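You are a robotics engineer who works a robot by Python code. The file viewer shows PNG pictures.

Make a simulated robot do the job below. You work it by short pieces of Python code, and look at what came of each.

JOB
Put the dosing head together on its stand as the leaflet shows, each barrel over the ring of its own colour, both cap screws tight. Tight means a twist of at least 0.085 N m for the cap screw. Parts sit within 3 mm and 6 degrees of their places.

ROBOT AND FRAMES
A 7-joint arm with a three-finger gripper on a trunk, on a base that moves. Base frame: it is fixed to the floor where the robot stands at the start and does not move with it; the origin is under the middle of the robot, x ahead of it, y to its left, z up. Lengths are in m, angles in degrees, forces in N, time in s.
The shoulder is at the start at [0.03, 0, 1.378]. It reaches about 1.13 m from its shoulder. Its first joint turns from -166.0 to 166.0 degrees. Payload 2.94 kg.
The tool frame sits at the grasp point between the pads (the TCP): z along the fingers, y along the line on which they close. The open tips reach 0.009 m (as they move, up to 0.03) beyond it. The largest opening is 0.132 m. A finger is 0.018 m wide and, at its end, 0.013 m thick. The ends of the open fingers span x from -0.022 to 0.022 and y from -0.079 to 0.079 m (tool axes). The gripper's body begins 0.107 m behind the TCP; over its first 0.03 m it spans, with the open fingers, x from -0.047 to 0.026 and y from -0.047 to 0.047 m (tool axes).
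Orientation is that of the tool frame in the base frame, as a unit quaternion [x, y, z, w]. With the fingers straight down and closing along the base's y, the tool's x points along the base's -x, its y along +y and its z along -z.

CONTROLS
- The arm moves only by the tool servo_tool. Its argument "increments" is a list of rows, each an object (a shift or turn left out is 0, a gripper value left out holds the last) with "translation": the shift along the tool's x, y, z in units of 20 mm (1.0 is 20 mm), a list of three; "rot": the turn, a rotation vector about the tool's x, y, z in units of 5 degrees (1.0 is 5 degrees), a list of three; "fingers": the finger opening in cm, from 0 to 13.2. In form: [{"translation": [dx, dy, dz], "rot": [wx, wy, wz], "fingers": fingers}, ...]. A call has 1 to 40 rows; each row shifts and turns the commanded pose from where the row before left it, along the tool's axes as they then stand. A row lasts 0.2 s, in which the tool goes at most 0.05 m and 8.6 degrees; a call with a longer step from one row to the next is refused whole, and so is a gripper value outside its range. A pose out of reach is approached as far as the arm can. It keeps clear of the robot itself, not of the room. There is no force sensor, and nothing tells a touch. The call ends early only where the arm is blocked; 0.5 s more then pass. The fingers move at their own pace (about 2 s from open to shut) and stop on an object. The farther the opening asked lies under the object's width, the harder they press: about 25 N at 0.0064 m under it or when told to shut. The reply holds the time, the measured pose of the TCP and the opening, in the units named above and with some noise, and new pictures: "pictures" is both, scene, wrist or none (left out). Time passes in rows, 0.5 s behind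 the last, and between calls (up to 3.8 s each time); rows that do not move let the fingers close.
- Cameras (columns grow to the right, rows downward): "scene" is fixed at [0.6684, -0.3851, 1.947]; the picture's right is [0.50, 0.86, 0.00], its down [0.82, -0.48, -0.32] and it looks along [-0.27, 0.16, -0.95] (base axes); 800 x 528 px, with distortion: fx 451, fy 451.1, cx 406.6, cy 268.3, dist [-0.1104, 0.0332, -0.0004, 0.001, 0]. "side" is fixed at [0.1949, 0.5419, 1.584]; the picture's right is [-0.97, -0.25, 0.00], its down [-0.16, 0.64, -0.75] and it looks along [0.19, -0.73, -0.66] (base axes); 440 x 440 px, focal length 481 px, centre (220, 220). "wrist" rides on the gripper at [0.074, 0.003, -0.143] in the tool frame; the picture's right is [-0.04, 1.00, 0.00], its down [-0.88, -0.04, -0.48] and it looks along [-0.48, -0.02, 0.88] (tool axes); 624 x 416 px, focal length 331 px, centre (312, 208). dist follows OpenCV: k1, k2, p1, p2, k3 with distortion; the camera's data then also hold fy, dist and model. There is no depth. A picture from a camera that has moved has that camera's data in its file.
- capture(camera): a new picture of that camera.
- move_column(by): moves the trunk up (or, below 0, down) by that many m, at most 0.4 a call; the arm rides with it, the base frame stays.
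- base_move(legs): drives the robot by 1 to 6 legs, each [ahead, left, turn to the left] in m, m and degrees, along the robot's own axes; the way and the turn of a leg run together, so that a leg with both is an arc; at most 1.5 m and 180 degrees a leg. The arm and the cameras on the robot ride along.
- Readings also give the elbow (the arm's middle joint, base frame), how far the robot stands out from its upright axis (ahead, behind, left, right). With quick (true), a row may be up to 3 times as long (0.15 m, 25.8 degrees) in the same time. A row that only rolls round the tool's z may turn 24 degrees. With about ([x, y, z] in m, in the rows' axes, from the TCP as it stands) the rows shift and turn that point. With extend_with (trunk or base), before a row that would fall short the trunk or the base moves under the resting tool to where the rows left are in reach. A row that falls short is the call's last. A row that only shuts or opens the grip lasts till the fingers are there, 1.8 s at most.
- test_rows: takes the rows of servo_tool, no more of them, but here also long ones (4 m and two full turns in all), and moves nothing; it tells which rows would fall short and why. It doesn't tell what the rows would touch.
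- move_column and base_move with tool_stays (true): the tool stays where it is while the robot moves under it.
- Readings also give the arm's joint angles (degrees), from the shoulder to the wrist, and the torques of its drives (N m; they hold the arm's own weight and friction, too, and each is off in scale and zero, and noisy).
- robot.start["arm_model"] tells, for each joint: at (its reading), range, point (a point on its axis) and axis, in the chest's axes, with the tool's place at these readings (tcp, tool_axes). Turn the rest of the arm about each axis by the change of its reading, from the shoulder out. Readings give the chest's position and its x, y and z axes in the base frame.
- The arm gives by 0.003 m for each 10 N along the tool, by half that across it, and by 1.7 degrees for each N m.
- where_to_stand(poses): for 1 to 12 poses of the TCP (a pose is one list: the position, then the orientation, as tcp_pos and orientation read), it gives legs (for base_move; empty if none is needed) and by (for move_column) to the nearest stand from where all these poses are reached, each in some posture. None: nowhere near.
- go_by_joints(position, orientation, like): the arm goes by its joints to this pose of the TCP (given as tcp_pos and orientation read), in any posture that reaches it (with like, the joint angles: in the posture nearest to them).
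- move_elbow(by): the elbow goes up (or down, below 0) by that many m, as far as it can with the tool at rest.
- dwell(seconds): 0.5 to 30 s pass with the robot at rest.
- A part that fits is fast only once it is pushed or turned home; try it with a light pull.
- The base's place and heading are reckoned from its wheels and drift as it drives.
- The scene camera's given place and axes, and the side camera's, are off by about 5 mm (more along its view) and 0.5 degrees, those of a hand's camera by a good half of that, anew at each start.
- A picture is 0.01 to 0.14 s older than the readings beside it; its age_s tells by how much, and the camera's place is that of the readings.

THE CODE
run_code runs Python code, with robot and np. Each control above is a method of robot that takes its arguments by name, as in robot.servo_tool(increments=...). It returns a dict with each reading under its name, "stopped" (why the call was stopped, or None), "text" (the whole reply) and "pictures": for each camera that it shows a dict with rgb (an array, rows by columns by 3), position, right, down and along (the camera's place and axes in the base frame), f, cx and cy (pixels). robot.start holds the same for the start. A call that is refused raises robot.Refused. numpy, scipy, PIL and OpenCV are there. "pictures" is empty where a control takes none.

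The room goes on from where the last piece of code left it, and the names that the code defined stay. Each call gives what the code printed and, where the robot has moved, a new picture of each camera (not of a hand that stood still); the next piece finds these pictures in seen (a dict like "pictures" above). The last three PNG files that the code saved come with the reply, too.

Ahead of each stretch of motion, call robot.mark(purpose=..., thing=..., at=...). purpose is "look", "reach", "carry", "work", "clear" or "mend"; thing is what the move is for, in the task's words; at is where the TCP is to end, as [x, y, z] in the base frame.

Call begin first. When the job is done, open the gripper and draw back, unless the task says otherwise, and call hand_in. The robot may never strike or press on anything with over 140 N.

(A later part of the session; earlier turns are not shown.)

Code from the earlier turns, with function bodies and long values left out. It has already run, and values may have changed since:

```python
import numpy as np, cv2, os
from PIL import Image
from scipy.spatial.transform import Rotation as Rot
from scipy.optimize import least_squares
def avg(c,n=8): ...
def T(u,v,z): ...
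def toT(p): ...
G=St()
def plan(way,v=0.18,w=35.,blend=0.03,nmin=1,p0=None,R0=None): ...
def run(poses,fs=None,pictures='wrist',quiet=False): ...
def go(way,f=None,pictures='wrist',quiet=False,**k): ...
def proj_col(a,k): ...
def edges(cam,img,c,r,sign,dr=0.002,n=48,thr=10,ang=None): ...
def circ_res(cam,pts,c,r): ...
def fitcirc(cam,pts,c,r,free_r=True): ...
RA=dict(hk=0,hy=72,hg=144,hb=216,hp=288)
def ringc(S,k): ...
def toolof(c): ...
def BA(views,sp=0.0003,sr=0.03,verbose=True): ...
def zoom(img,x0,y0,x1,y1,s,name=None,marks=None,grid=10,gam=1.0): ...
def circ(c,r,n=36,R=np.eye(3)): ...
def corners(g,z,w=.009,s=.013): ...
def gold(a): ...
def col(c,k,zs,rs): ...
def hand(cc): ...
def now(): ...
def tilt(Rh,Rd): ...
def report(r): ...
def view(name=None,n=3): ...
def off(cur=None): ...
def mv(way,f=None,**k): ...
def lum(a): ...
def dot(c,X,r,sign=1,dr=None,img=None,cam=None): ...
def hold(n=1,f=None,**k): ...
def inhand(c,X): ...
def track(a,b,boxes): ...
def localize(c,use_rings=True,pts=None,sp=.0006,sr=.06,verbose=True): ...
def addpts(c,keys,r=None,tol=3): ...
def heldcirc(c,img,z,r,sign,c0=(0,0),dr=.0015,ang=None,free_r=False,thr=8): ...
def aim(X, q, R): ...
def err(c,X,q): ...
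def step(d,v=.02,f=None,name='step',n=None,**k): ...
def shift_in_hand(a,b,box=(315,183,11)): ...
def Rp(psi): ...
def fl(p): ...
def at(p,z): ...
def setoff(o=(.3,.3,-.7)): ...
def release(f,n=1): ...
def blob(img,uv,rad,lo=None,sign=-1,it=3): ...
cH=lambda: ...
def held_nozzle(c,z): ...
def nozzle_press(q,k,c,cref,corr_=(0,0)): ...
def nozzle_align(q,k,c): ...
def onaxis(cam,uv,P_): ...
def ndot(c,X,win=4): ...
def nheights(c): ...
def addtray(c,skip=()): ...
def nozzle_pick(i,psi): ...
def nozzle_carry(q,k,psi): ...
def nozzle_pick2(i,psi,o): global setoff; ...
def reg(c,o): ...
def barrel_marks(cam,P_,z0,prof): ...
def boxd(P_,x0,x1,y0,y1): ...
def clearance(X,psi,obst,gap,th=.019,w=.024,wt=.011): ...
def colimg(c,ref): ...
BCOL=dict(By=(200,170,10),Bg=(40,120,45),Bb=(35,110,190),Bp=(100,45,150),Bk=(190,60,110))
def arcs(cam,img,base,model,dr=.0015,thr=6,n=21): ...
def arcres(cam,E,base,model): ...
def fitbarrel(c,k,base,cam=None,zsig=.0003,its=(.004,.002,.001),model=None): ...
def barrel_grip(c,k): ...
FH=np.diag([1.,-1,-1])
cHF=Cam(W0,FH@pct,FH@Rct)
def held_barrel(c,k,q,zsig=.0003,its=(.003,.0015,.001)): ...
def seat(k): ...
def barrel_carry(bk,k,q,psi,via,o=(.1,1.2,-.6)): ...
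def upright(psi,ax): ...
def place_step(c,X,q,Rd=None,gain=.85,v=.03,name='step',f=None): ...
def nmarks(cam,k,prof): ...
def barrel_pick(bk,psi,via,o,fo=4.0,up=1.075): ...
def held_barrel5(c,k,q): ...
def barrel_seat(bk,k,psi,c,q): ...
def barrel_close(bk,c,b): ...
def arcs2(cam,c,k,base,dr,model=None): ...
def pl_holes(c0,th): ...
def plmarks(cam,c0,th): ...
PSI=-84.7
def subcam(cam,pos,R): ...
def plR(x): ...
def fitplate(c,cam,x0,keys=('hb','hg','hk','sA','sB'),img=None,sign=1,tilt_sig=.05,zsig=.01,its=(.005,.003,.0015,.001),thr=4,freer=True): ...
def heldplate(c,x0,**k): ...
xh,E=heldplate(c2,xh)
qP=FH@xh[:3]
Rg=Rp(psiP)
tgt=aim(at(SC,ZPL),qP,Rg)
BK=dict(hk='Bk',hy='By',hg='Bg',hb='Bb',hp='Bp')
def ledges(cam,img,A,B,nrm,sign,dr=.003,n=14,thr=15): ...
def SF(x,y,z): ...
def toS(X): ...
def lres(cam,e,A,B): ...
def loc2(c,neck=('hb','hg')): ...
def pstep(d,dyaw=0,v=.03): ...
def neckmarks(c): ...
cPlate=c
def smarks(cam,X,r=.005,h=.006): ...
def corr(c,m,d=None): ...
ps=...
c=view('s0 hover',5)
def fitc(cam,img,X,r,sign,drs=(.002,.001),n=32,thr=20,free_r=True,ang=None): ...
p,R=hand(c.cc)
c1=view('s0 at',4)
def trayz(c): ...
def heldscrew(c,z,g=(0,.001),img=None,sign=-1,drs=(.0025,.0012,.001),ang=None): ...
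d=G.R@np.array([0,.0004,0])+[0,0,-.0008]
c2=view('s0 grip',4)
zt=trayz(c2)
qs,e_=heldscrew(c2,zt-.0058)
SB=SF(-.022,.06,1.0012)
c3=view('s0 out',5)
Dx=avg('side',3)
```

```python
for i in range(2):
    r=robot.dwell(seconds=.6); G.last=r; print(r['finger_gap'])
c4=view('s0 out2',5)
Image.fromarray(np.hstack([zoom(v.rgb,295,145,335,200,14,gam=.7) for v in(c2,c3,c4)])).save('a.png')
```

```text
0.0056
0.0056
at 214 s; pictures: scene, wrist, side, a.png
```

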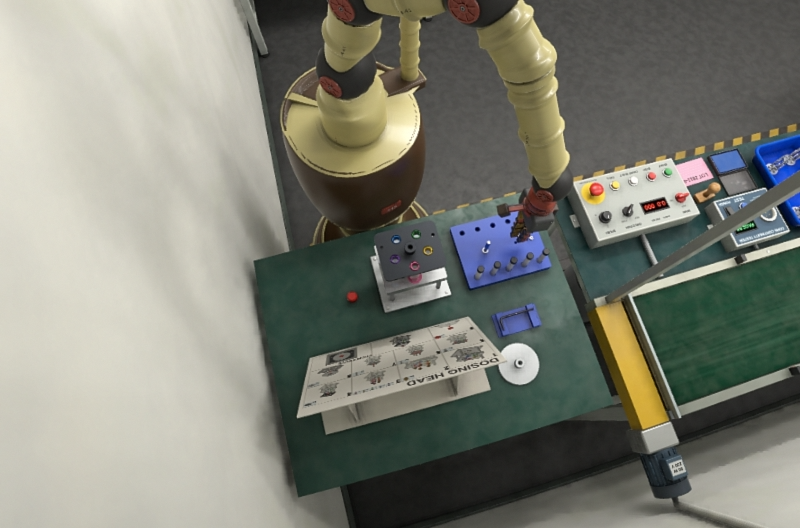

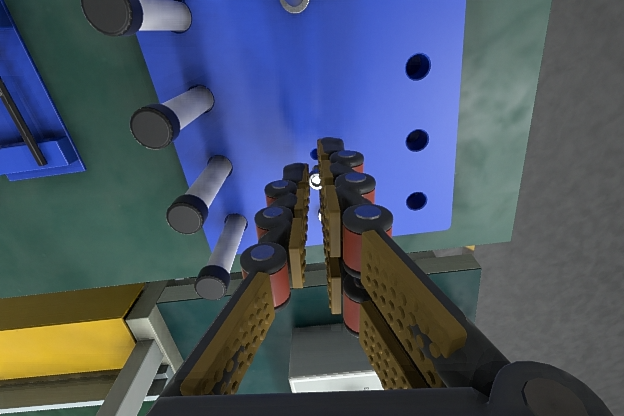

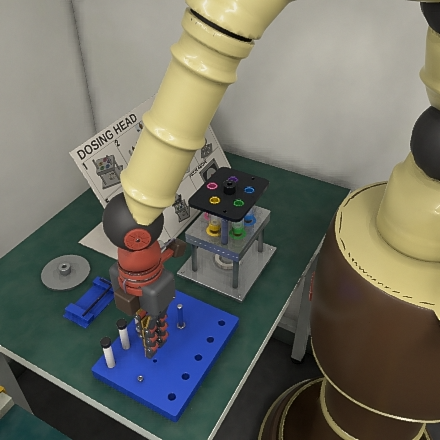

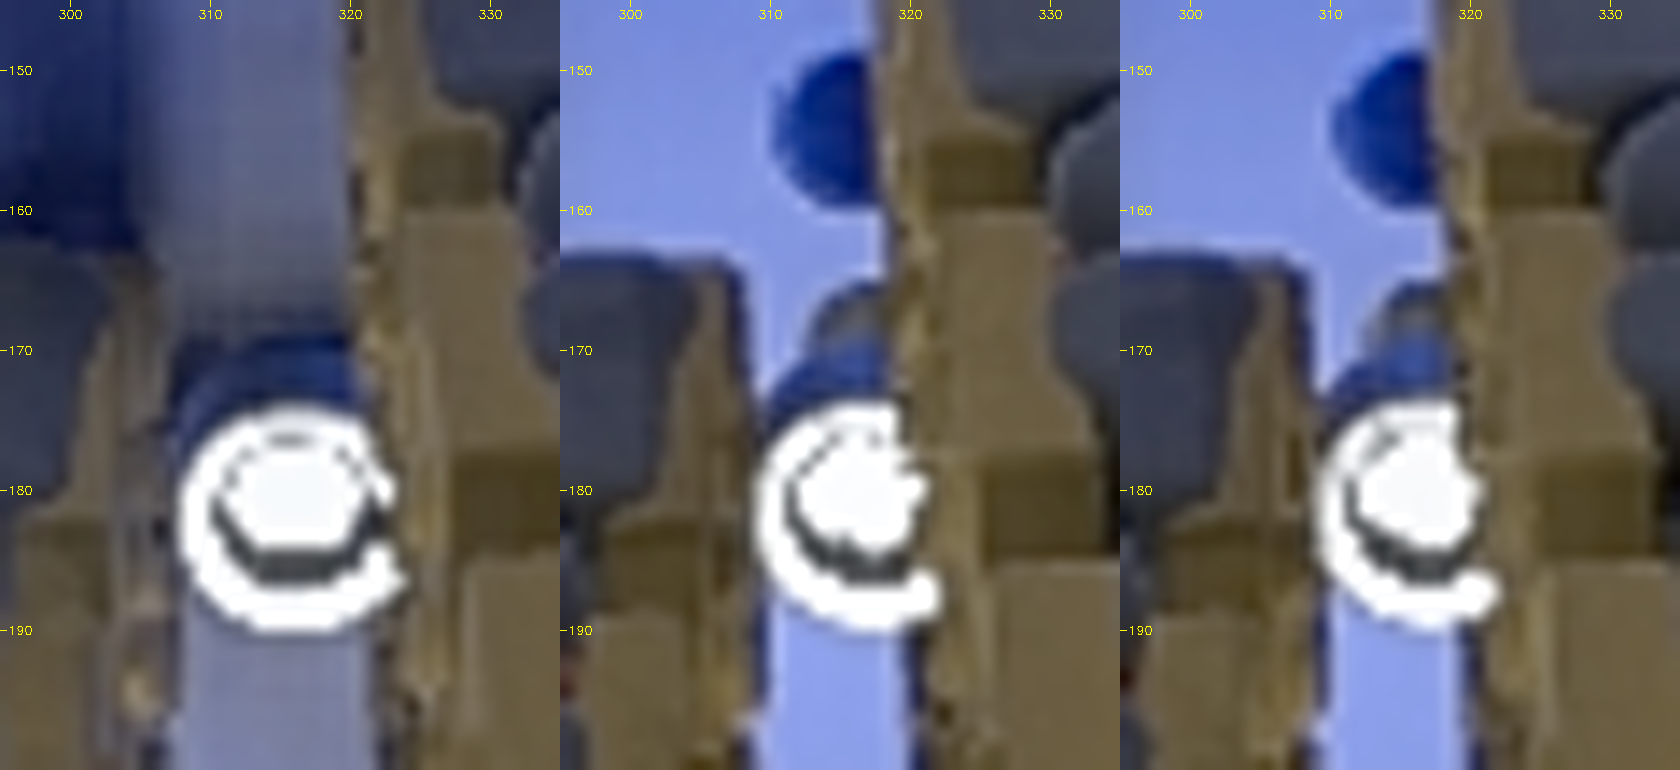

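```python
c4=view('s0 out2',12)
def scrfit(c,z):
    h=fitc(cHF,c.f32[...,0],FH@np.array([-.0005,.0018,z]),.00465,-1,drs=(.0015,.001),ang=(-10,190),free_r=False,n=24); return FH@h[0],h[2],h[3]
qh,md,e1=scrfit(c4,.0246); print(qh,md)
def scrmarks(head,tip,L):
    return [cH().proj(circ(head,.00465,20)),cH().proj(circ(head+[0,0,.0058],.005,20)),(cH().proj(circ(tip,.003,16)),(255,255,0))]
ims=[zoom(c4.rgb,303,158,327,194,22,gam=.8,marks=m,grid=2*5) for m in([],scrmarks(qh,qh+[0,0,.0175],0))]
Image.fromarray(np.hstack(ims)).save('a.png')
print(np.round(c4.f32[162:174,309:321,2]).astype(int))
```

```text
[-0.0005  0.0018  0.0246] 0.1890587617399113
[[210 211 210 208 208 206 211 208 195  85  22  45]
 [210 209 207 206 206 206 210 207 194 110  56  42]
 [210 208 206 206 206 205 206 206 175  84  35  28]
 [206 209 207 204 203 164  96  87  65  47  25  20]
 [206 210 206 198 172  82  57  52  38  31  28  26]
 [208 209 204 182 122  66  64  66  47  27  36  34]
 [209 209 203 146 108  71  78  80  59  38  47  47]
 [210 208 205 140 108  92 100 103  81  60  42  50]
 [207 210 193 135 107 106 115 116  92  69  41  39]
 [208 194 110  89  95  97 113 111  87  65  20  48]
 [184 109  83  80  84  78  84  90  76  65  50  52]
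 [ 80  73  69  55  70  89  95 118 110  94  26  44]]
at 214 s; pictures: a.png
```

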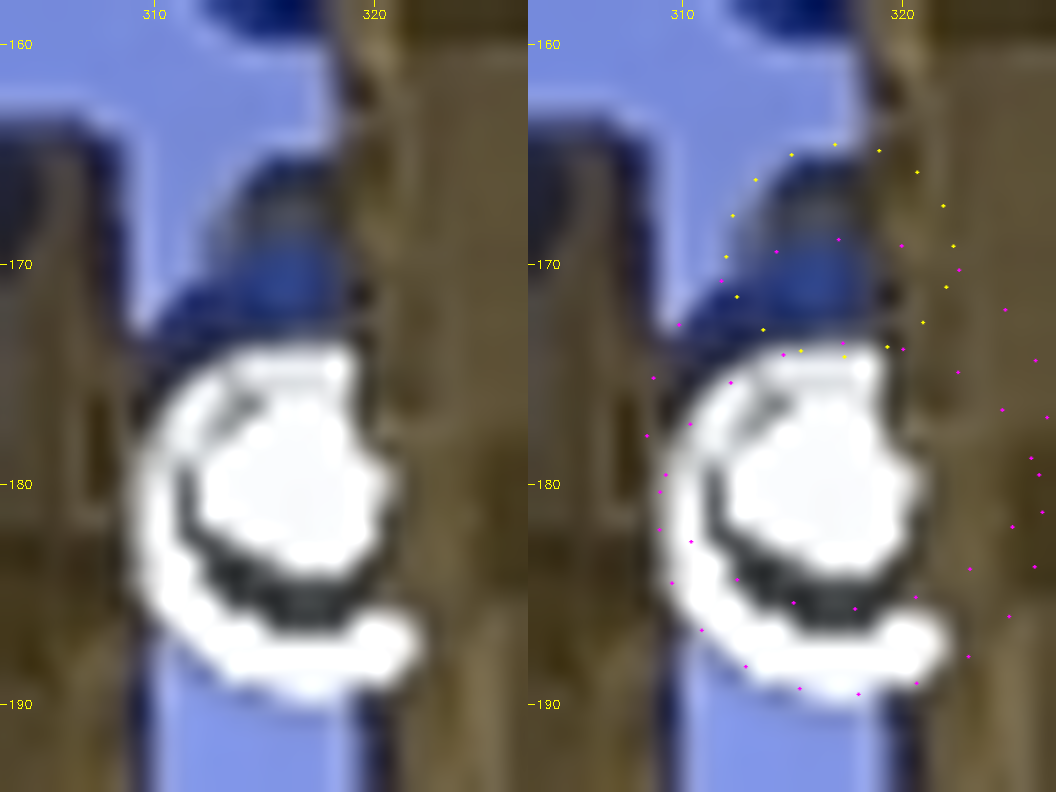

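```python
qs=np.array([-.0005,.0019,.0246]); qtip=qs+[0,0,.0178]
def absedge(cam,img,A,B,n_,dr,n=16,thr=8):
    a=ledges(cam,img,A,B,n_,1,dr,n,thr); b=ledges(cam,img,A,B,n_,-1,dr,n,thr); return a if len(a)>=len(b) else b
for v in (cPlate,[w for w in G.views if w.name=='plate over'][0]):
    sc=subcam(cHF,xh[:3],plR(xh)); o={}
    for k,(A,B,n_) in dict(F=((-.052,-.055,0),(-.052,.055,0),(-1,0,0)),Bk=((.056,-.008,0),(.056,.012,0),(1,0,0)),L=((-.04,-.07,0),(.045,-.07,0),(0,-1,0)),R=((-.04,.07,0),(.045,.07,0),(0,1,0))).items():
        e=ledges(sc,v.f32[...,1],np.array(A),np.array(B),np.array(n_,float),1,.006,20,8); X=sc.onz(e,0); o[k]=(len(e),np.round(np.percentile(X[:,0 if k in('F','Bk') else 1],[20,50,80])*1e3,2))
    print(o)
p,R=hand(cPlate.cc); PLP=p+R@qP; Rpl=R@FH@plR(xh); PLT=np.degrees(np.arctan2(Rpl[1,0],Rpl[0,0])); print(toT(PLP),PLT)
PLP[2]=1.0012; PH=pl_holes(PLP,PLT)
PSI=175; Rg=Rp(PSI); tgt=aim(PH['sB'],qtip,Rg)
robot.mark(purpose='carry',thing='first cap screw',at=fl(tgt-[0,0,.008]))
p=G.p.copy(); setoff((.3,1.,-.3))
ps=plan([(at(p,1.0),G.oR@Rp(110)),(T(.38,.07,1.09),G.oR@Rp(145)),(at(tgt,1.085)+G.op,G.oR@Rg),(tgt+[0,0,.022]+G.op,None)],v=.17,w=42,blend=.035)
ps+=plan([(tgt+[0,0,.011]+G.op,None)],v=.03,p0=ps[-1][0],R0=ps[-1][1])
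run(ps); c=view('sB hover',5)
zoom(c.rgb,0,0,624,416,2,'a.png',gam=.6,marks=plmarks(c.cc,PLP,PLT),grid=20)
zoom(c.rgb,290,135,340,200,14,'b.png',gam=.55)
```

```text
Traceback (most recent call last):
  File "code86", line 8, in <module>
    e=ledges(sc,v.f32[...,1],np.array(A),np.array(B),np.array(n_,float),1,.006,20,8); X=sc.onz(e,0); o[k]=(len(e),np.round(np.percentile(X[:,0 if k in('F','Bk') else 1],[20,50,80])*1e3,2))
                                                                                                                           ~~~~~~~~~~~~~^^^^^^^^^^^^^^^^^^^^^^^^^^^^^^^^^^^^^^^^^^^^
IndexError: index -1 is out of bounds for axis 0 with size 0
at 214 s; pictures: none, as the robot has not moved
```

```python
sc=subcam(cHF,xh[:3],plR(xh))
print(sc.onz(np.array([(260,63.2),(400,55.5),(170,115),(195,220),(452,130),(438,240),(315,260)]),0)*1e3)
for v in (cPlate,[w for w in G.views if w.name=='plate over'][0]):
    o={}
    for k,(A,B,n_) in dict(F=((-.057,-.05,0),(-.057,.05,0),(-1,0,0)),Bk=((.057,-.008,0),(.057,.012,0),(1,0,0)),L=((-.04,-.072,0),(.045,-.072,0),(0,-1,0)),R=((-.04,.072,0),(.045,.072,0),(0,1,0))).items():
        e=ledges(sc,v.f32[...,1],np.array(A),np.array(B),np.array(n_,float),1,.005,20,8)
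        if len(e): X=sc.onz(e,0); o[k]=(len(e),np.round(np.percentile(X[:,0 if k in('F','Bk') else 1],[20,50,80])*1e3,2))
    print(o)
```

```text
[[-58.0909 -22.8643   0.    ]
 [-57.8741  42.8603   0.    ]
 [-36.5581 -71.4173   0.    ]
 [ 25.1104 -72.4278   0.    ]
 [-21.1209  72.32     0.    ]
 [ 47.414   73.7856   0.    ]
 [ 58.5498  -2.6344   0.    ]]
{'F': (20, array([-58.29, -58.23, -58.18])), 'Bk': (20, array([57.73, 57.82, 57.91])), 'L': (18, array([-72.28, -72.21, -72.06])), 'R': (17, array([71.76, 71.82, 72.08]))}
{'F': (20, array([-58.25, -58.19, -58.15])), 'Bk': (20, array([58.37, 58.46, 58.49])), 'L': (19, array([-72.22, -72.19, -72.11])), 'R': (18, array([71.87, 71.9 , 71.98]))}
at 214 s; pictures: none, as the robot has not moved
```

```python
p,R=hand(cPlate.cc); PLP=p+R@qP; Rpl=R@FH@plR(xh); PLT=np.degrees(np.arctan2(Rpl[1,0],Rpl[0,0])); print(toT(PLP),PLT)
PLP[2]=1.0012; PH=pl_holes(PLP,PLT)
PSI=175; Rg=Rp(PSI); tgt=aim(PH['sB'],qtip,Rg)
robot.mark(purpose='carry',thing='first cap screw',at=fl(tgt-[0,0,.008]))
p=G.p.copy(); setoff((.3,1.,-.3))
ps=plan([(at(p,1.0),G.oR@Rp(110)),(T(.38,.07,1.09),G.oR@Rp(145)),(at(tgt,1.085)+G.op,G.oR@Rg),(tgt+[0,0,.022]+G.op,None)],v=.17,w=42,blend=.035)
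ps+=plan([(tgt+[0,0,.011]+G.op,None)],v=.03,p0=ps[-1][0],R0=ps[-1][1])
run(ps); c=view('sB hover',5)
zoom(c.rgb,0,0,624,416,2,'a.png',gam=.6,marks=plmarks(c.cc,PLP,PLT),grid=20)
zoom(c.rgb,290,135,340,200,14,'b.png',gam=.55)
```

```text
[ 0.3975 -0.0959  1.0008] -14.759502326982819
t=217.9 stop=None hand=[ 0.377  -0.0343  1.053 ] hand-cmd=[ 0.8 -1.2 -1.3] rot=[-0.09  0.2  -0.12] tiltz=[0.   0.06] read-hand=[-1.6  0.7  0.5] gap=0.0049 q=[-2.7, -14.6, 35.2, 120.3, 0.0, 38.9, -157.4] tau=[0.71, -12.06, -15.99, -10.2, -0.03, -0.1, -0.03]
at 218 s; pictures: scene, wrist, side, a.png, b.png
```

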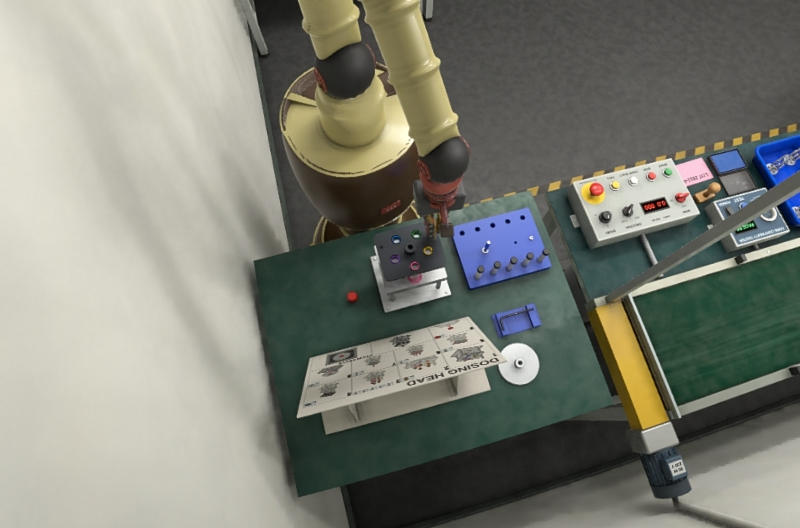

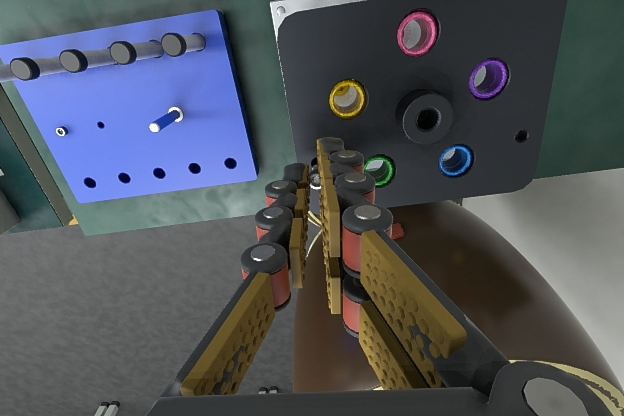

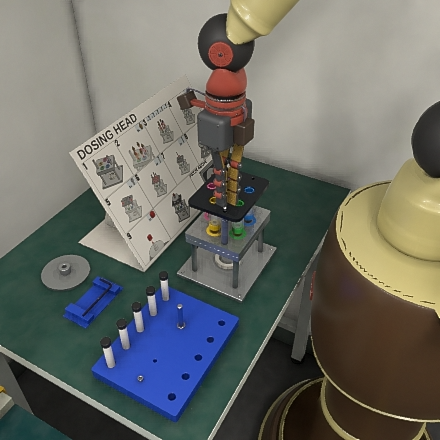

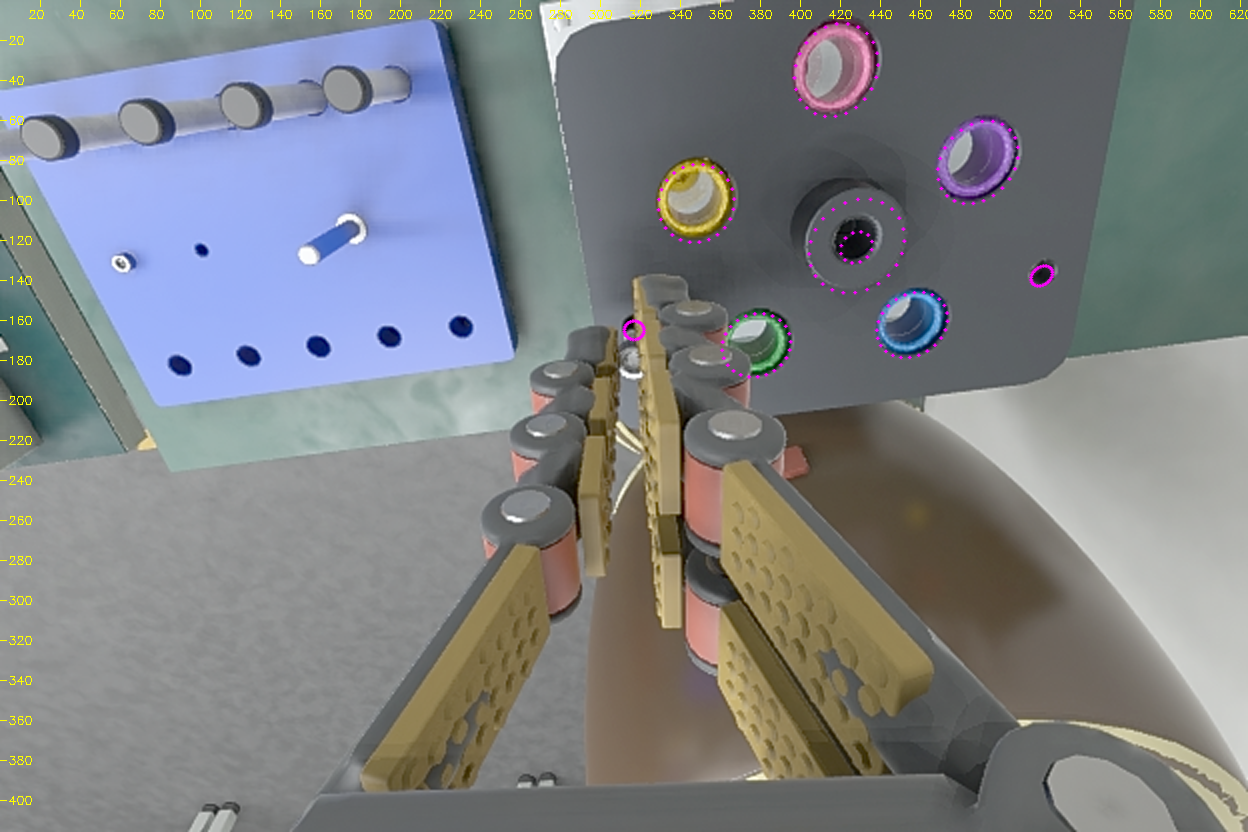

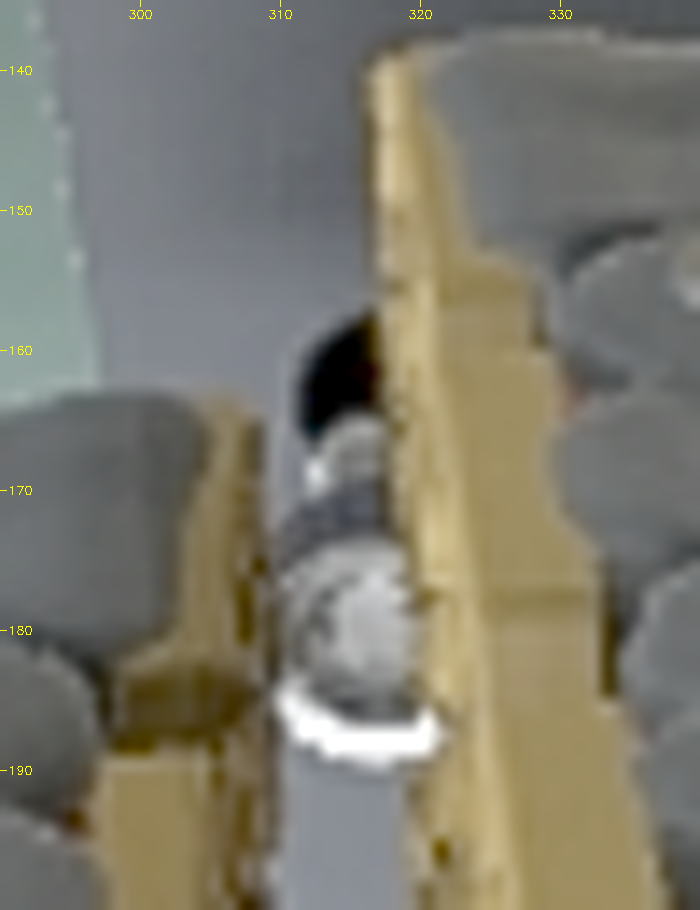

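```python
def free(uv,gap):
    u,v=uv[...,0],uv[...,1]; g=gap*1e3-5
    left=(v>158)&(u>274-g-np.maximum(0,v-160)*.62)&(u<316); right=(v>131)&(u<349+g+np.maximum(0,v-135)*.68)&(u>=312)
    return ~(left|right|(v>355))
def PF(x,y,z=0): return PLP+Rot.from_euler('z',PLT,degrees=True).as_matrix()@[x,y,z]
def loc3(c,verbose=True,extra=None):
    cc=corr(c,G.m); Rq=Rot.from_euler('z',PLT,degrees=True).as_matrix(); PH=pl_holes(PLP,PLT)
    LN=dict(F=(PF(-.05815,-.06),PF(-.05815,.06),-Rq[:,0]),Bk=(PF(.05785,-.06),PF(.05785,.06),Rq[:,0]),L=(PF(-.046,-.07215),PF(.046,-.07215),-Rq[:,1]),R=(PF(-.046,.07185),PF(.046,.07185),Rq[:,1]))
    for dr in (.0035,.0015):
        E={}
        for k,(A,B,n_) in LN.items():
            # the side face shows if the camera is outside this edge: then the silhouette is the lower edge
            out=(cc.pos-A)@n_>0
            if out: A=A-[0,0,.008];B=B-[0,0,.008]
            e=ledges(cc,c.f32[...,1],A,B,n_,1,dr,24,14); e=e[free(e,c.gap)] if len(e) else e
            E[k]=(A,B,e)
        N={}
        for k in RA:
            X=PH[k]+NOFF.get(k,np.zeros(3))-[0,0,.0012]; e=edges(cc,colimg(c,BCOL[BK[k]]),X,.0095,-1,min(dr,.002),n=24,thr=14); e=e[free(e,c.gap)] if len(e) else e
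            if len(e)>8: N[k]=(X,e,NR,.7)
        for k in('sA','sB'):
            if k in G.screwed: continue
            e=edges(cc,lum(c.f32),PH[k],.0036,1,min(dr,.002),n=16,thr=12); e=e[free(e,c.gap)] if len(e) else e
            if len(e)>8: N[k]=(PH[k],e,.0036,.6)
        def f(d):
            q=corr(c,G.m,d); r=[d[:3]/.0008,d[3:]/np.radians(.06)]
            for k,(A,B,e) in E.items():
                if len(e): r.append(lres(q,e,A,B)/.4)
            for k,(X,e,rr,sg) in N.items(): r.append(circ_res(q,e,X,rr)/sg)
            return np.concatenate(r)
        s=least_squares(f,np.zeros(6),x_scale=1e-3,loss='cauchy' if dr<.002 else 'soft_l1'); cc=corr(c,G.m,s.x)
    c.cc=cc;c.d=s.x;c.E=[v[2] for v in E.values()]+[v[1] for v in N.values()]; c.N=N; p,R=hand(cc)
    if verbose: print('loc3',{k:len(v[2]) for k,v in E.items()},{k:len(v[1]) for k,v in N.items()},'d',np.round(toT(s.x[:3])*1e3,2),'med',round(np.median(abs(s.fun)),2),'hand',toT(p),'tilt',np.round(np.degrees(toT(R[:,2])[:2]),2),'hand-cmd',np.round(toT(p-c.cmd[0])*1e3,2))
    return p,R
G.screwed=set(); NOFF={}; NR=.0095
loc3(c)
for k,(X,e,rr,sg) in c.N.items():
    a=fitcirc(c.cc,e,X,rr); print(k,np.round(toT(a[0]-X)*1e3,2),round(a[1],5),round(a[2],2))
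zoom(c.rgb,260,0,580,220,4,'a.png',gam=.6,marks=c.E)
qs=np.array([-.0004,.0022,.0246]); qtip=qs+[0,0,.0178]
zoom(c.rgb,300,150,330,195,22,'b.png',gam=.55,marks=scrmarks(qs,qtip,0)+[(c.cc.proj(circ(PH['sB'],.0036,24)),(0,255,0))])
e=err(c,PH['sB'],qtip)
```

```text
loc3 {'F': 7, 'Bk': 5, 'L': 18, 'R': 16} {'hk': 24, 'hy': 24, 'hg': 13, 'hb': 24, 'hp': 24, 'sA': 16} d [-2.73 -0.82  0.59] med 0.75 hand [ 0.3754 -0.0347  1.053 ] tilt [0.49 0.23] hand-cmd [-0.77 -1.62 -1.3 ]
hk [-0.52  0.14  0.  ] 0.00979 0.27
hy [0.09 0.29 0.  ] 0.00969 0.15
hg [-0.6   0.67  0.  ] 0.01009 0.13
hb [-0.06  0.24  0.  ] 0.00958 0.13
hp [0.02 0.02 0.  ] 0.00984 0.07
sA [-0.11 -0.22  0.  ] 0.00345 0.28
part-target mm [-0.04 -0.75  9.39]
at 218 s; pictures: a.png, b.png
```

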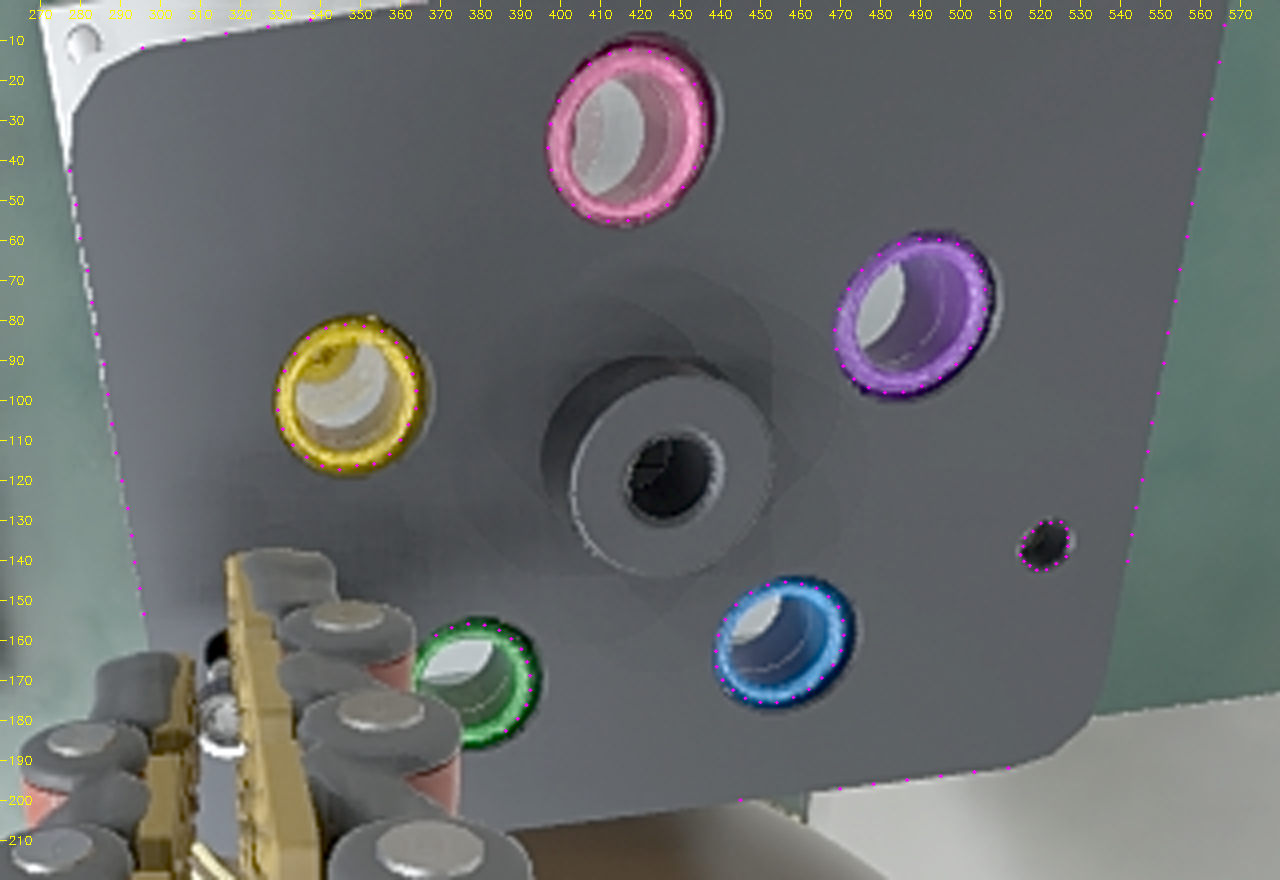

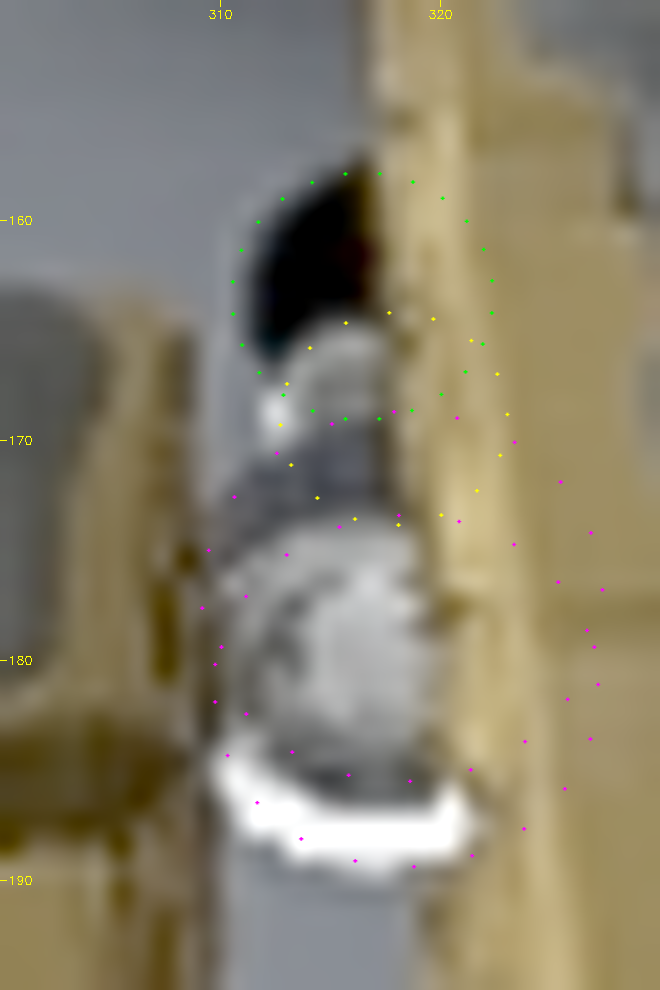

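```python
import inspect
def rob(r,k=1.5): return np.sign(r)*k*np.sqrt(np.log1p((r/k)**2))
def loc3(c,verbose=True):
    cc=corr(c,G.m); Rq=Rot.from_euler('z',PLT,degrees=True).as_matrix(); PH=pl_holes(PLP,PLT)
    LN=dict(F=(PF(-.05815,-.06),PF(-.05815,.06),-Rq[:,0]),Bk=(PF(.05785,-.06),PF(.05785,.06),Rq[:,0]),L=(PF(-.046,-.07215),PF(.046,-.07215),-Rq[:,1]),R=(PF(-.046,.07185),PF(.046,.07185),Rq[:,1]))
    for dr in (.0035,.0015):
        E={}
        for k,(A,B,n_) in LN.items():
            if (cc.pos-A)@n_>0: A=A-[0,0,.008];B=B-[0,0,.008]
            e=ledges(cc,c.f32[...,1],A,B,n_,1,dr,24,14); e=e[free(e,c.gap)] if len(e) else e
            E[k]=(A,B,e)
        N={}
        for k in RA:
            X=PH[k]+NOFF.get(k,np.zeros(3))-[0,0,.0012]; e=edges(cc,colimg(c,BCOL[BK[k]]),X,.0097,-1,min(dr,.002),n=24,thr=14); e=e[free(e,c.gap)] if len(e) else e
            if len(e)>8: N[k]=(X,e,.0097,.8)
        for k in('sA','sB'):
            if k in G.screwed: continue
            e=edges(cc,lum(c.f32),PH[k],.0035,1,min(dr,.002),n=16,thr=12); e=e[free(e,c.gap)] if len(e) else e
            if len(e)>8: N[k]=(PH[k],e,.0035,.6)
        def f(d):
            q=corr(c,G.m,d); r=[]
            for k,(A,B,e) in E.items():
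                if len(e): r.append(lres(q,e,A,B)/.6)
            for k,(X,e,rr,sg) in N.items(): r.append(circ_res(q,e,X,rr)/sg)
            return np.r_[d[:3]/.0008,d[3:]/np.radians(.08),rob(np.concatenate(r))]
        s=least_squares(f,np.zeros(6),x_scale=1e-3); cc=corr(c,G.m,s.x)
    c.cc=cc;c.d=s.x;c.E=[v[2] for v in E.values()]+[v[1] for v in N.values()]; c.N=N; c.LE=E; p,R=hand(cc)
    if verbose: print('loc3',{k:len(v[2]) for k,v in E.items()},{k:len(v[1]) for k,v in N.items()},'d',np.round(toT(s.x[:3])*1e3,2),np.round(np.degrees(s.x[3:]),2),'med',round(np.median(abs(s.fun)),2),'hand',toT(p),'tilt',np.round(np.degrees(toT(R[:,2])[:2]),2),'hand-cmd',np.round(toT(p-c.cmd[0])*1e3,2))
    return p,R
loc3(c); qs=np.array([-.0004,.0021,.0246]); qtip=qs+[0,-.0001,.0178]; e=err(c,PH['sB'],qtip)
print({k:np.round(np.median(lres(c.cc,e_,A,B)),2) for k,(A,B,e_) in c.LE.items() if len(e_)})
def sstep(d,v=.02,f=None,name='s',n=4):
    r=go([(G.p+T(*d)*1e-3,None)],f,v=v,quiet=True); c=view(name,n); loc3(c); print('  ',r['time'],r['stopped'],'gap',r['finger_gap'],r['joint angles'],r['joint torques']); return c
def sshow(cs,k,name='b.png'):
    Image.fromarray(np.hstack([np.vstack([zoom(c.rgb,300,152,330,195,12,gam=.55,grid=0),zoom(c.rgb,300,152,330,195,12,gam=.55,marks=scrmarks(qs,qtip,0)+[(c.cc.proj(circ(PH[k],.0034,24)),(0,255,0))])]) for c in cs])).save(name)
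c0=c
c=sstep([0,.1,-(e[2]-2)]); e=err(c,PH['sB'],qtip); sshow([c0,c],'sB')
```

```text
loc3 {'F': 8, 'Bk': 5, 'L': 18, 'R': 16} {'hk': 24, 'hy': 24, 'hg': 13, 'hb': 24, 'hp': 24, 'sA': 16} d [-1.11 -0.41  0.28] [ 0.07 -0.07  0.  ] med 0.64 hand [ 0.376  -0.0345  1.0532] tilt [0.05 0.14] hand-cmd [-0.19 -1.42 -1.09]
part-target mm [ 0.24 -0.42  9.6 ]
{'F': np.float64(-0.06), 'Bk': np.float64(0.56), 'L': np.float64(0.13), 'R': np.float64(1.23)}
loc3 {'F': 9, 'Bk': 5, 'L': 17, 'R': 16} {'hk': 24, 'hy': 24, 'hg': 14, 'hb': 24, 'hp': 24, 'sA': 16} d [-0.25  0.3  -0.15] [ 0.11 -0.1   0.07] med 0.6 hand [ 0.3761 -0.0329  1.0468] tilt [0.29 0.09] hand-cmd [-0.07  0.1   0.07]
   218.9 None gap 0.0049 [-2.9, -14.1, 35.8, 120.2, -0.1, 37.9, -157.1] [0.92, -12.04, -16.21, -9.9, 0.13, -0.04, -0.02]
part-target mm [0.53 1.15 3.16]
at 219 s; pictures: scene, wrist, side, b.png
```

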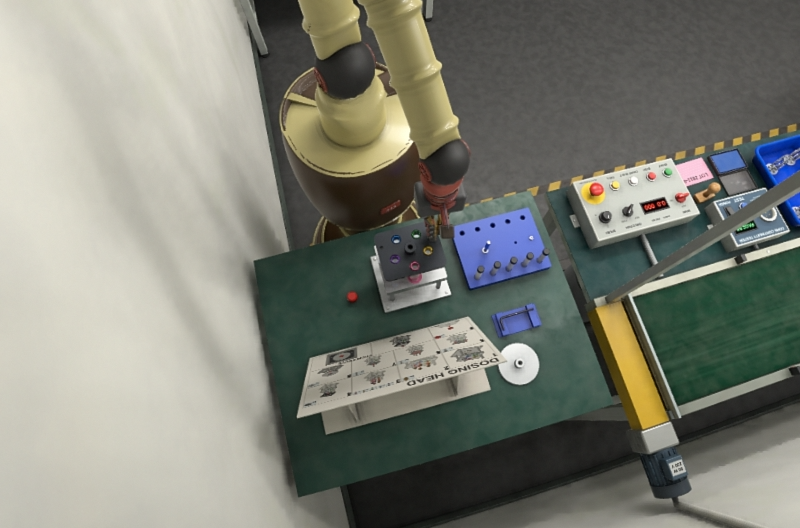

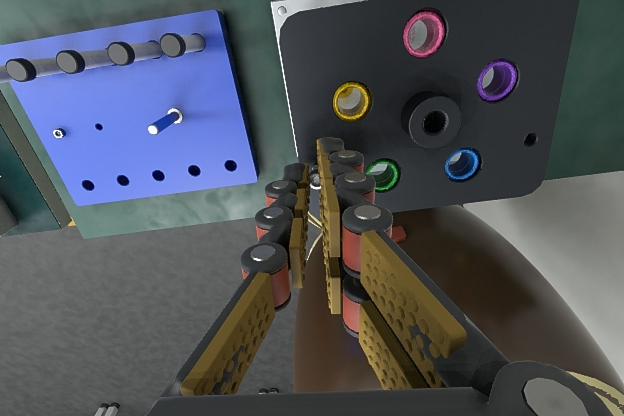

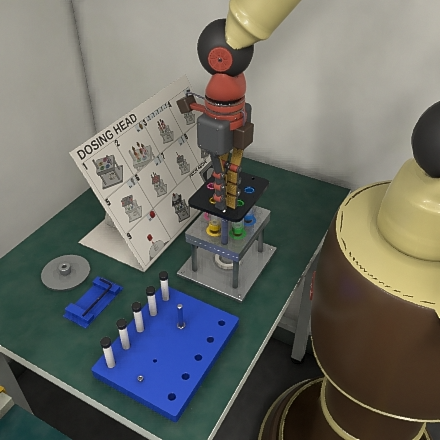

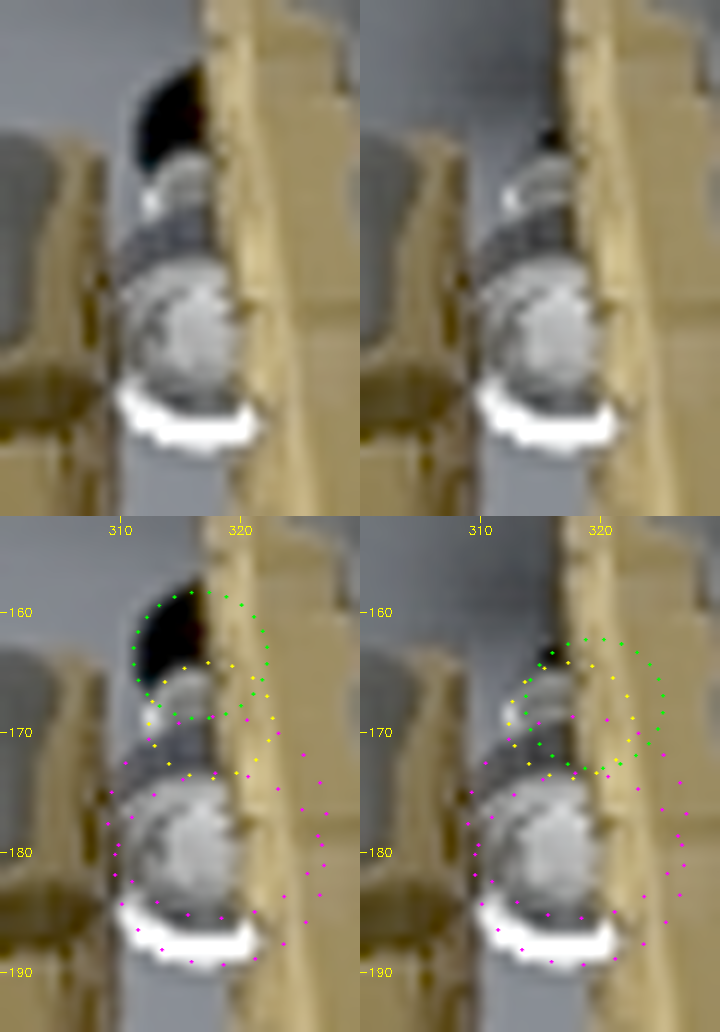

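```python
c0=c
c=sstep([-.25,-.45,-1.8]); e=err(c,PH['sB'],qtip); sshow([c0,c],'sB')
```

```text
loc3 {'F': 9, 'Bk': 5, 'L': 17, 'R': 15} {'hk': 24, 'hy': 24, 'hg': 13, 'hb': 24, 'hp': 24, 'sA': 16} d [-0.42 -0.74  0.26] [ 0.05 -0.1   0.03] med 0.63 hand [ 0.3763 -0.0333  1.0448] tilt [0.3  0.06] hand-cmd [ 0.31  0.12 -0.13]
   219.5 None gap 0.0049 [-2.9, -14.0, 35.9, 120.2, -0.2, 37.6, -157.0] [0.66, -12.03, -16.08, -10.11, 0.13, -0.13, -0.12]
part-target mm [0.67 0.7  1.16]
at 220 s; pictures: scene, wrist, side, b.png
```

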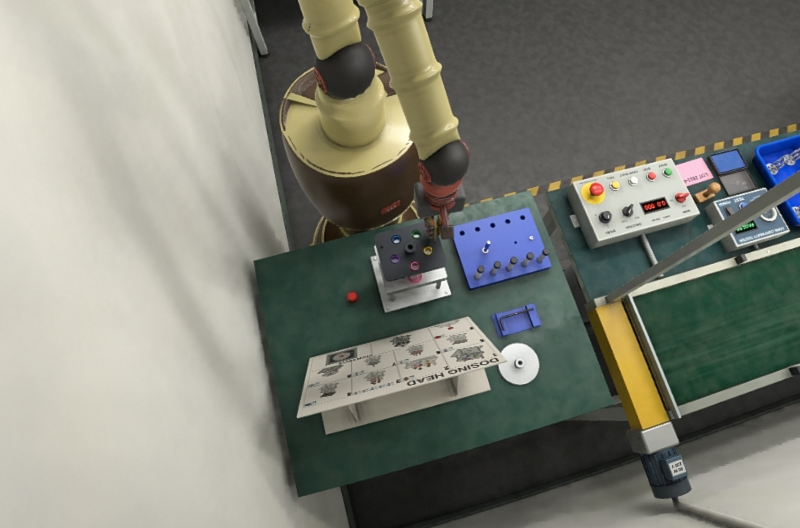

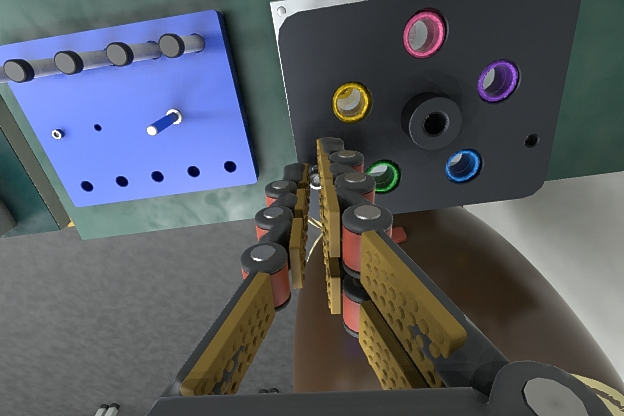

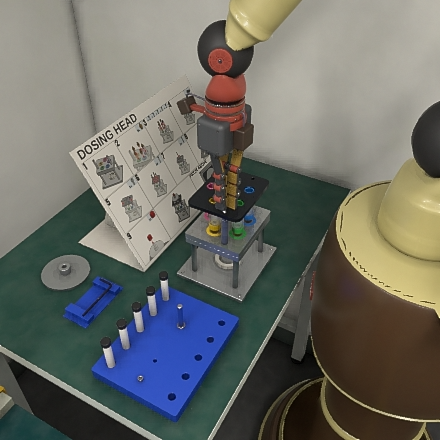

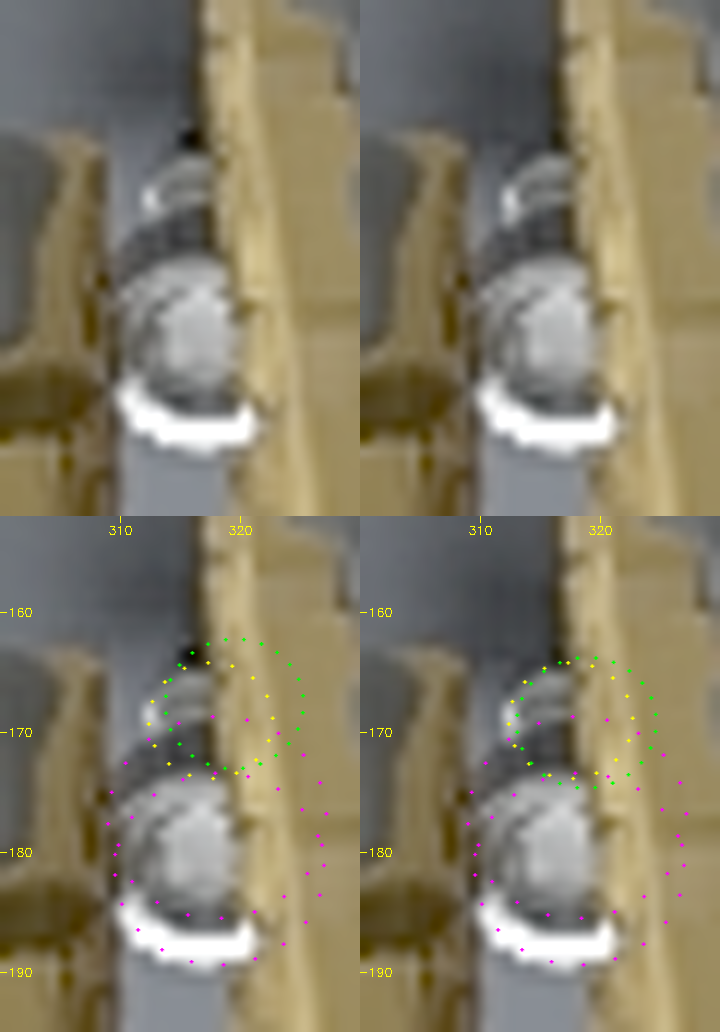

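```python
c0=c
go([(G.p+T(-.5,-.4,-.3)*1e-3,None)],v=.02,quiet=True,pictures='none')
c=sstep([0,0,-3.2],v=.01); e=err(c,PH['sB'],qtip); sshow([c0,c],'sB')
```

```text
loc3 {'F': 9, 'Bk': 4, 'L': 17, 'R': 8} {'hk': 24, 'hy': 24, 'hg': 13, 'hb': 24, 'hp': 24, 'sA': 16} d [ 0.01 -0.63 -0.74] [ 0.05 -0.11 -0.03] med 0.56 hand [ 0.3756 -0.0349  1.0411] tilt [0.21 0.05] hand-cmd [ 0.11 -1.05 -0.31]
   221.0 None gap 0.0049 [-2.7, -13.8, 36.2, 120.3, -0.1, 37.1, -157.2] [-0.12, -12.34, -15.74, -9.99, 0.08, -0.07, -0.06]
part-target mm [-0.1  -0.87 -2.52]
at 221 s; pictures: scene, wrist, side, b.png
```

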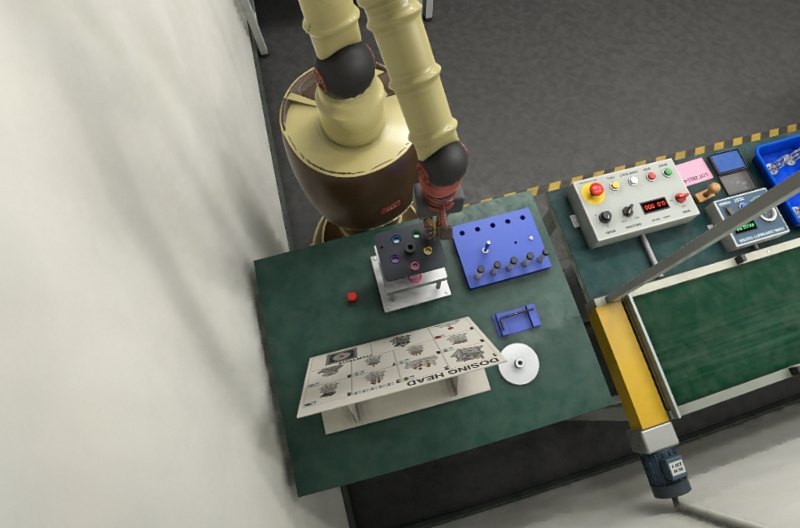

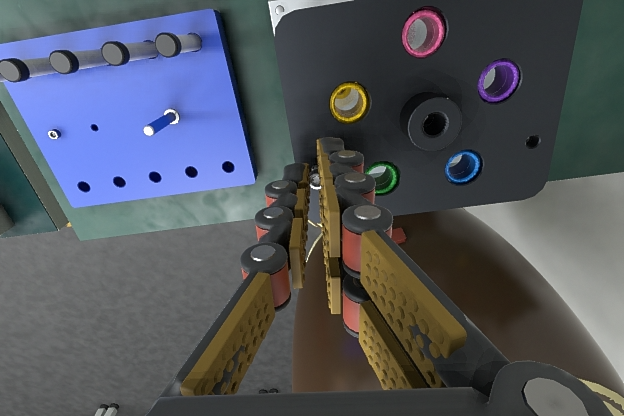

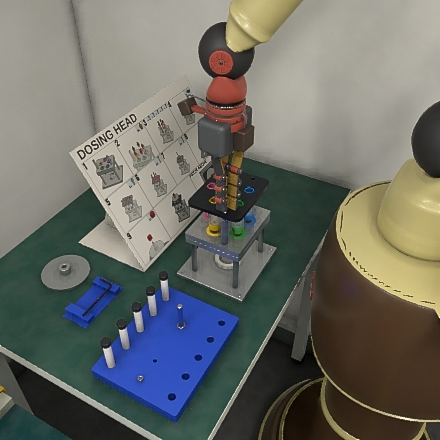

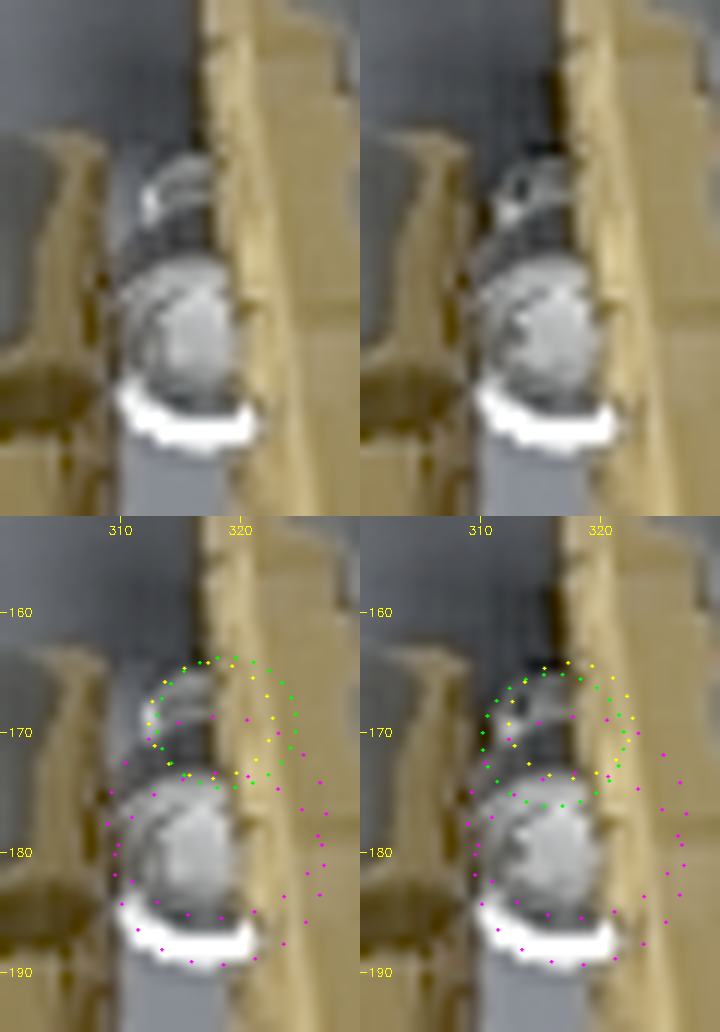

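```python
c0=c
c=sstep([-.1,.35,-4.5],v=.012); e=err(c,PH['sB'],qtip); c1=c
c=sstep([0,0,-2.0],v=.012); e=err(c,PH['sB'],qtip); sshow([c0,c1,c],'sB')
```

```text
loc3 {'F': 9, 'Bk': 3, 'L': 15, 'R': 8} {'hk': 24, 'hy': 24, 'hg': 13, 'hb': 24, 'hp': 24, 'sA': 16} d [ 0.04 -1.26  0.05] [ 0.04 -0.09 -0.07] med 0.54 hand [ 0.3751 -0.0345  1.0364] tilt [0.29 0.02] hand-cmd [-0.25 -1.05 -0.54]
   222.1 None gap 0.0049 [-2.8, -13.5, 36.6, 120.3, -0.1, 36.4, -157.2] [-0.6, -11.17, -15.88, -10.6, 0.06, -0.33, -0.06]
part-target mm [-0.5  -0.54 -7.25]
loc3 {'F': 9, 'Bk': 3, 'L': 16, 'R': 8} {'hk': 24, 'hy': 24, 'hg': 13, 'hb': 24, 'hp': 24, 'sA': 16} d [ 0.02 -1.2   0.06] [ 0.04 -0.1  -0.07] med 0.51 hand [ 0.3752 -0.0345  1.0364] tilt [0.2  0.01] hand-cmd [-0.19 -1.04  1.49]
   222.8 None gap 0.0049 [-2.8, -13.3, 36.6, 120.1, -0.1, 36.5, -157.2] [0.44, -10.52, -15.35, -10.21, 0.21, -0.74, -0.02]
part-target mm [-0.51 -0.53 -7.21]
at 223 s; pictures: scene, wrist, side, b.png
```

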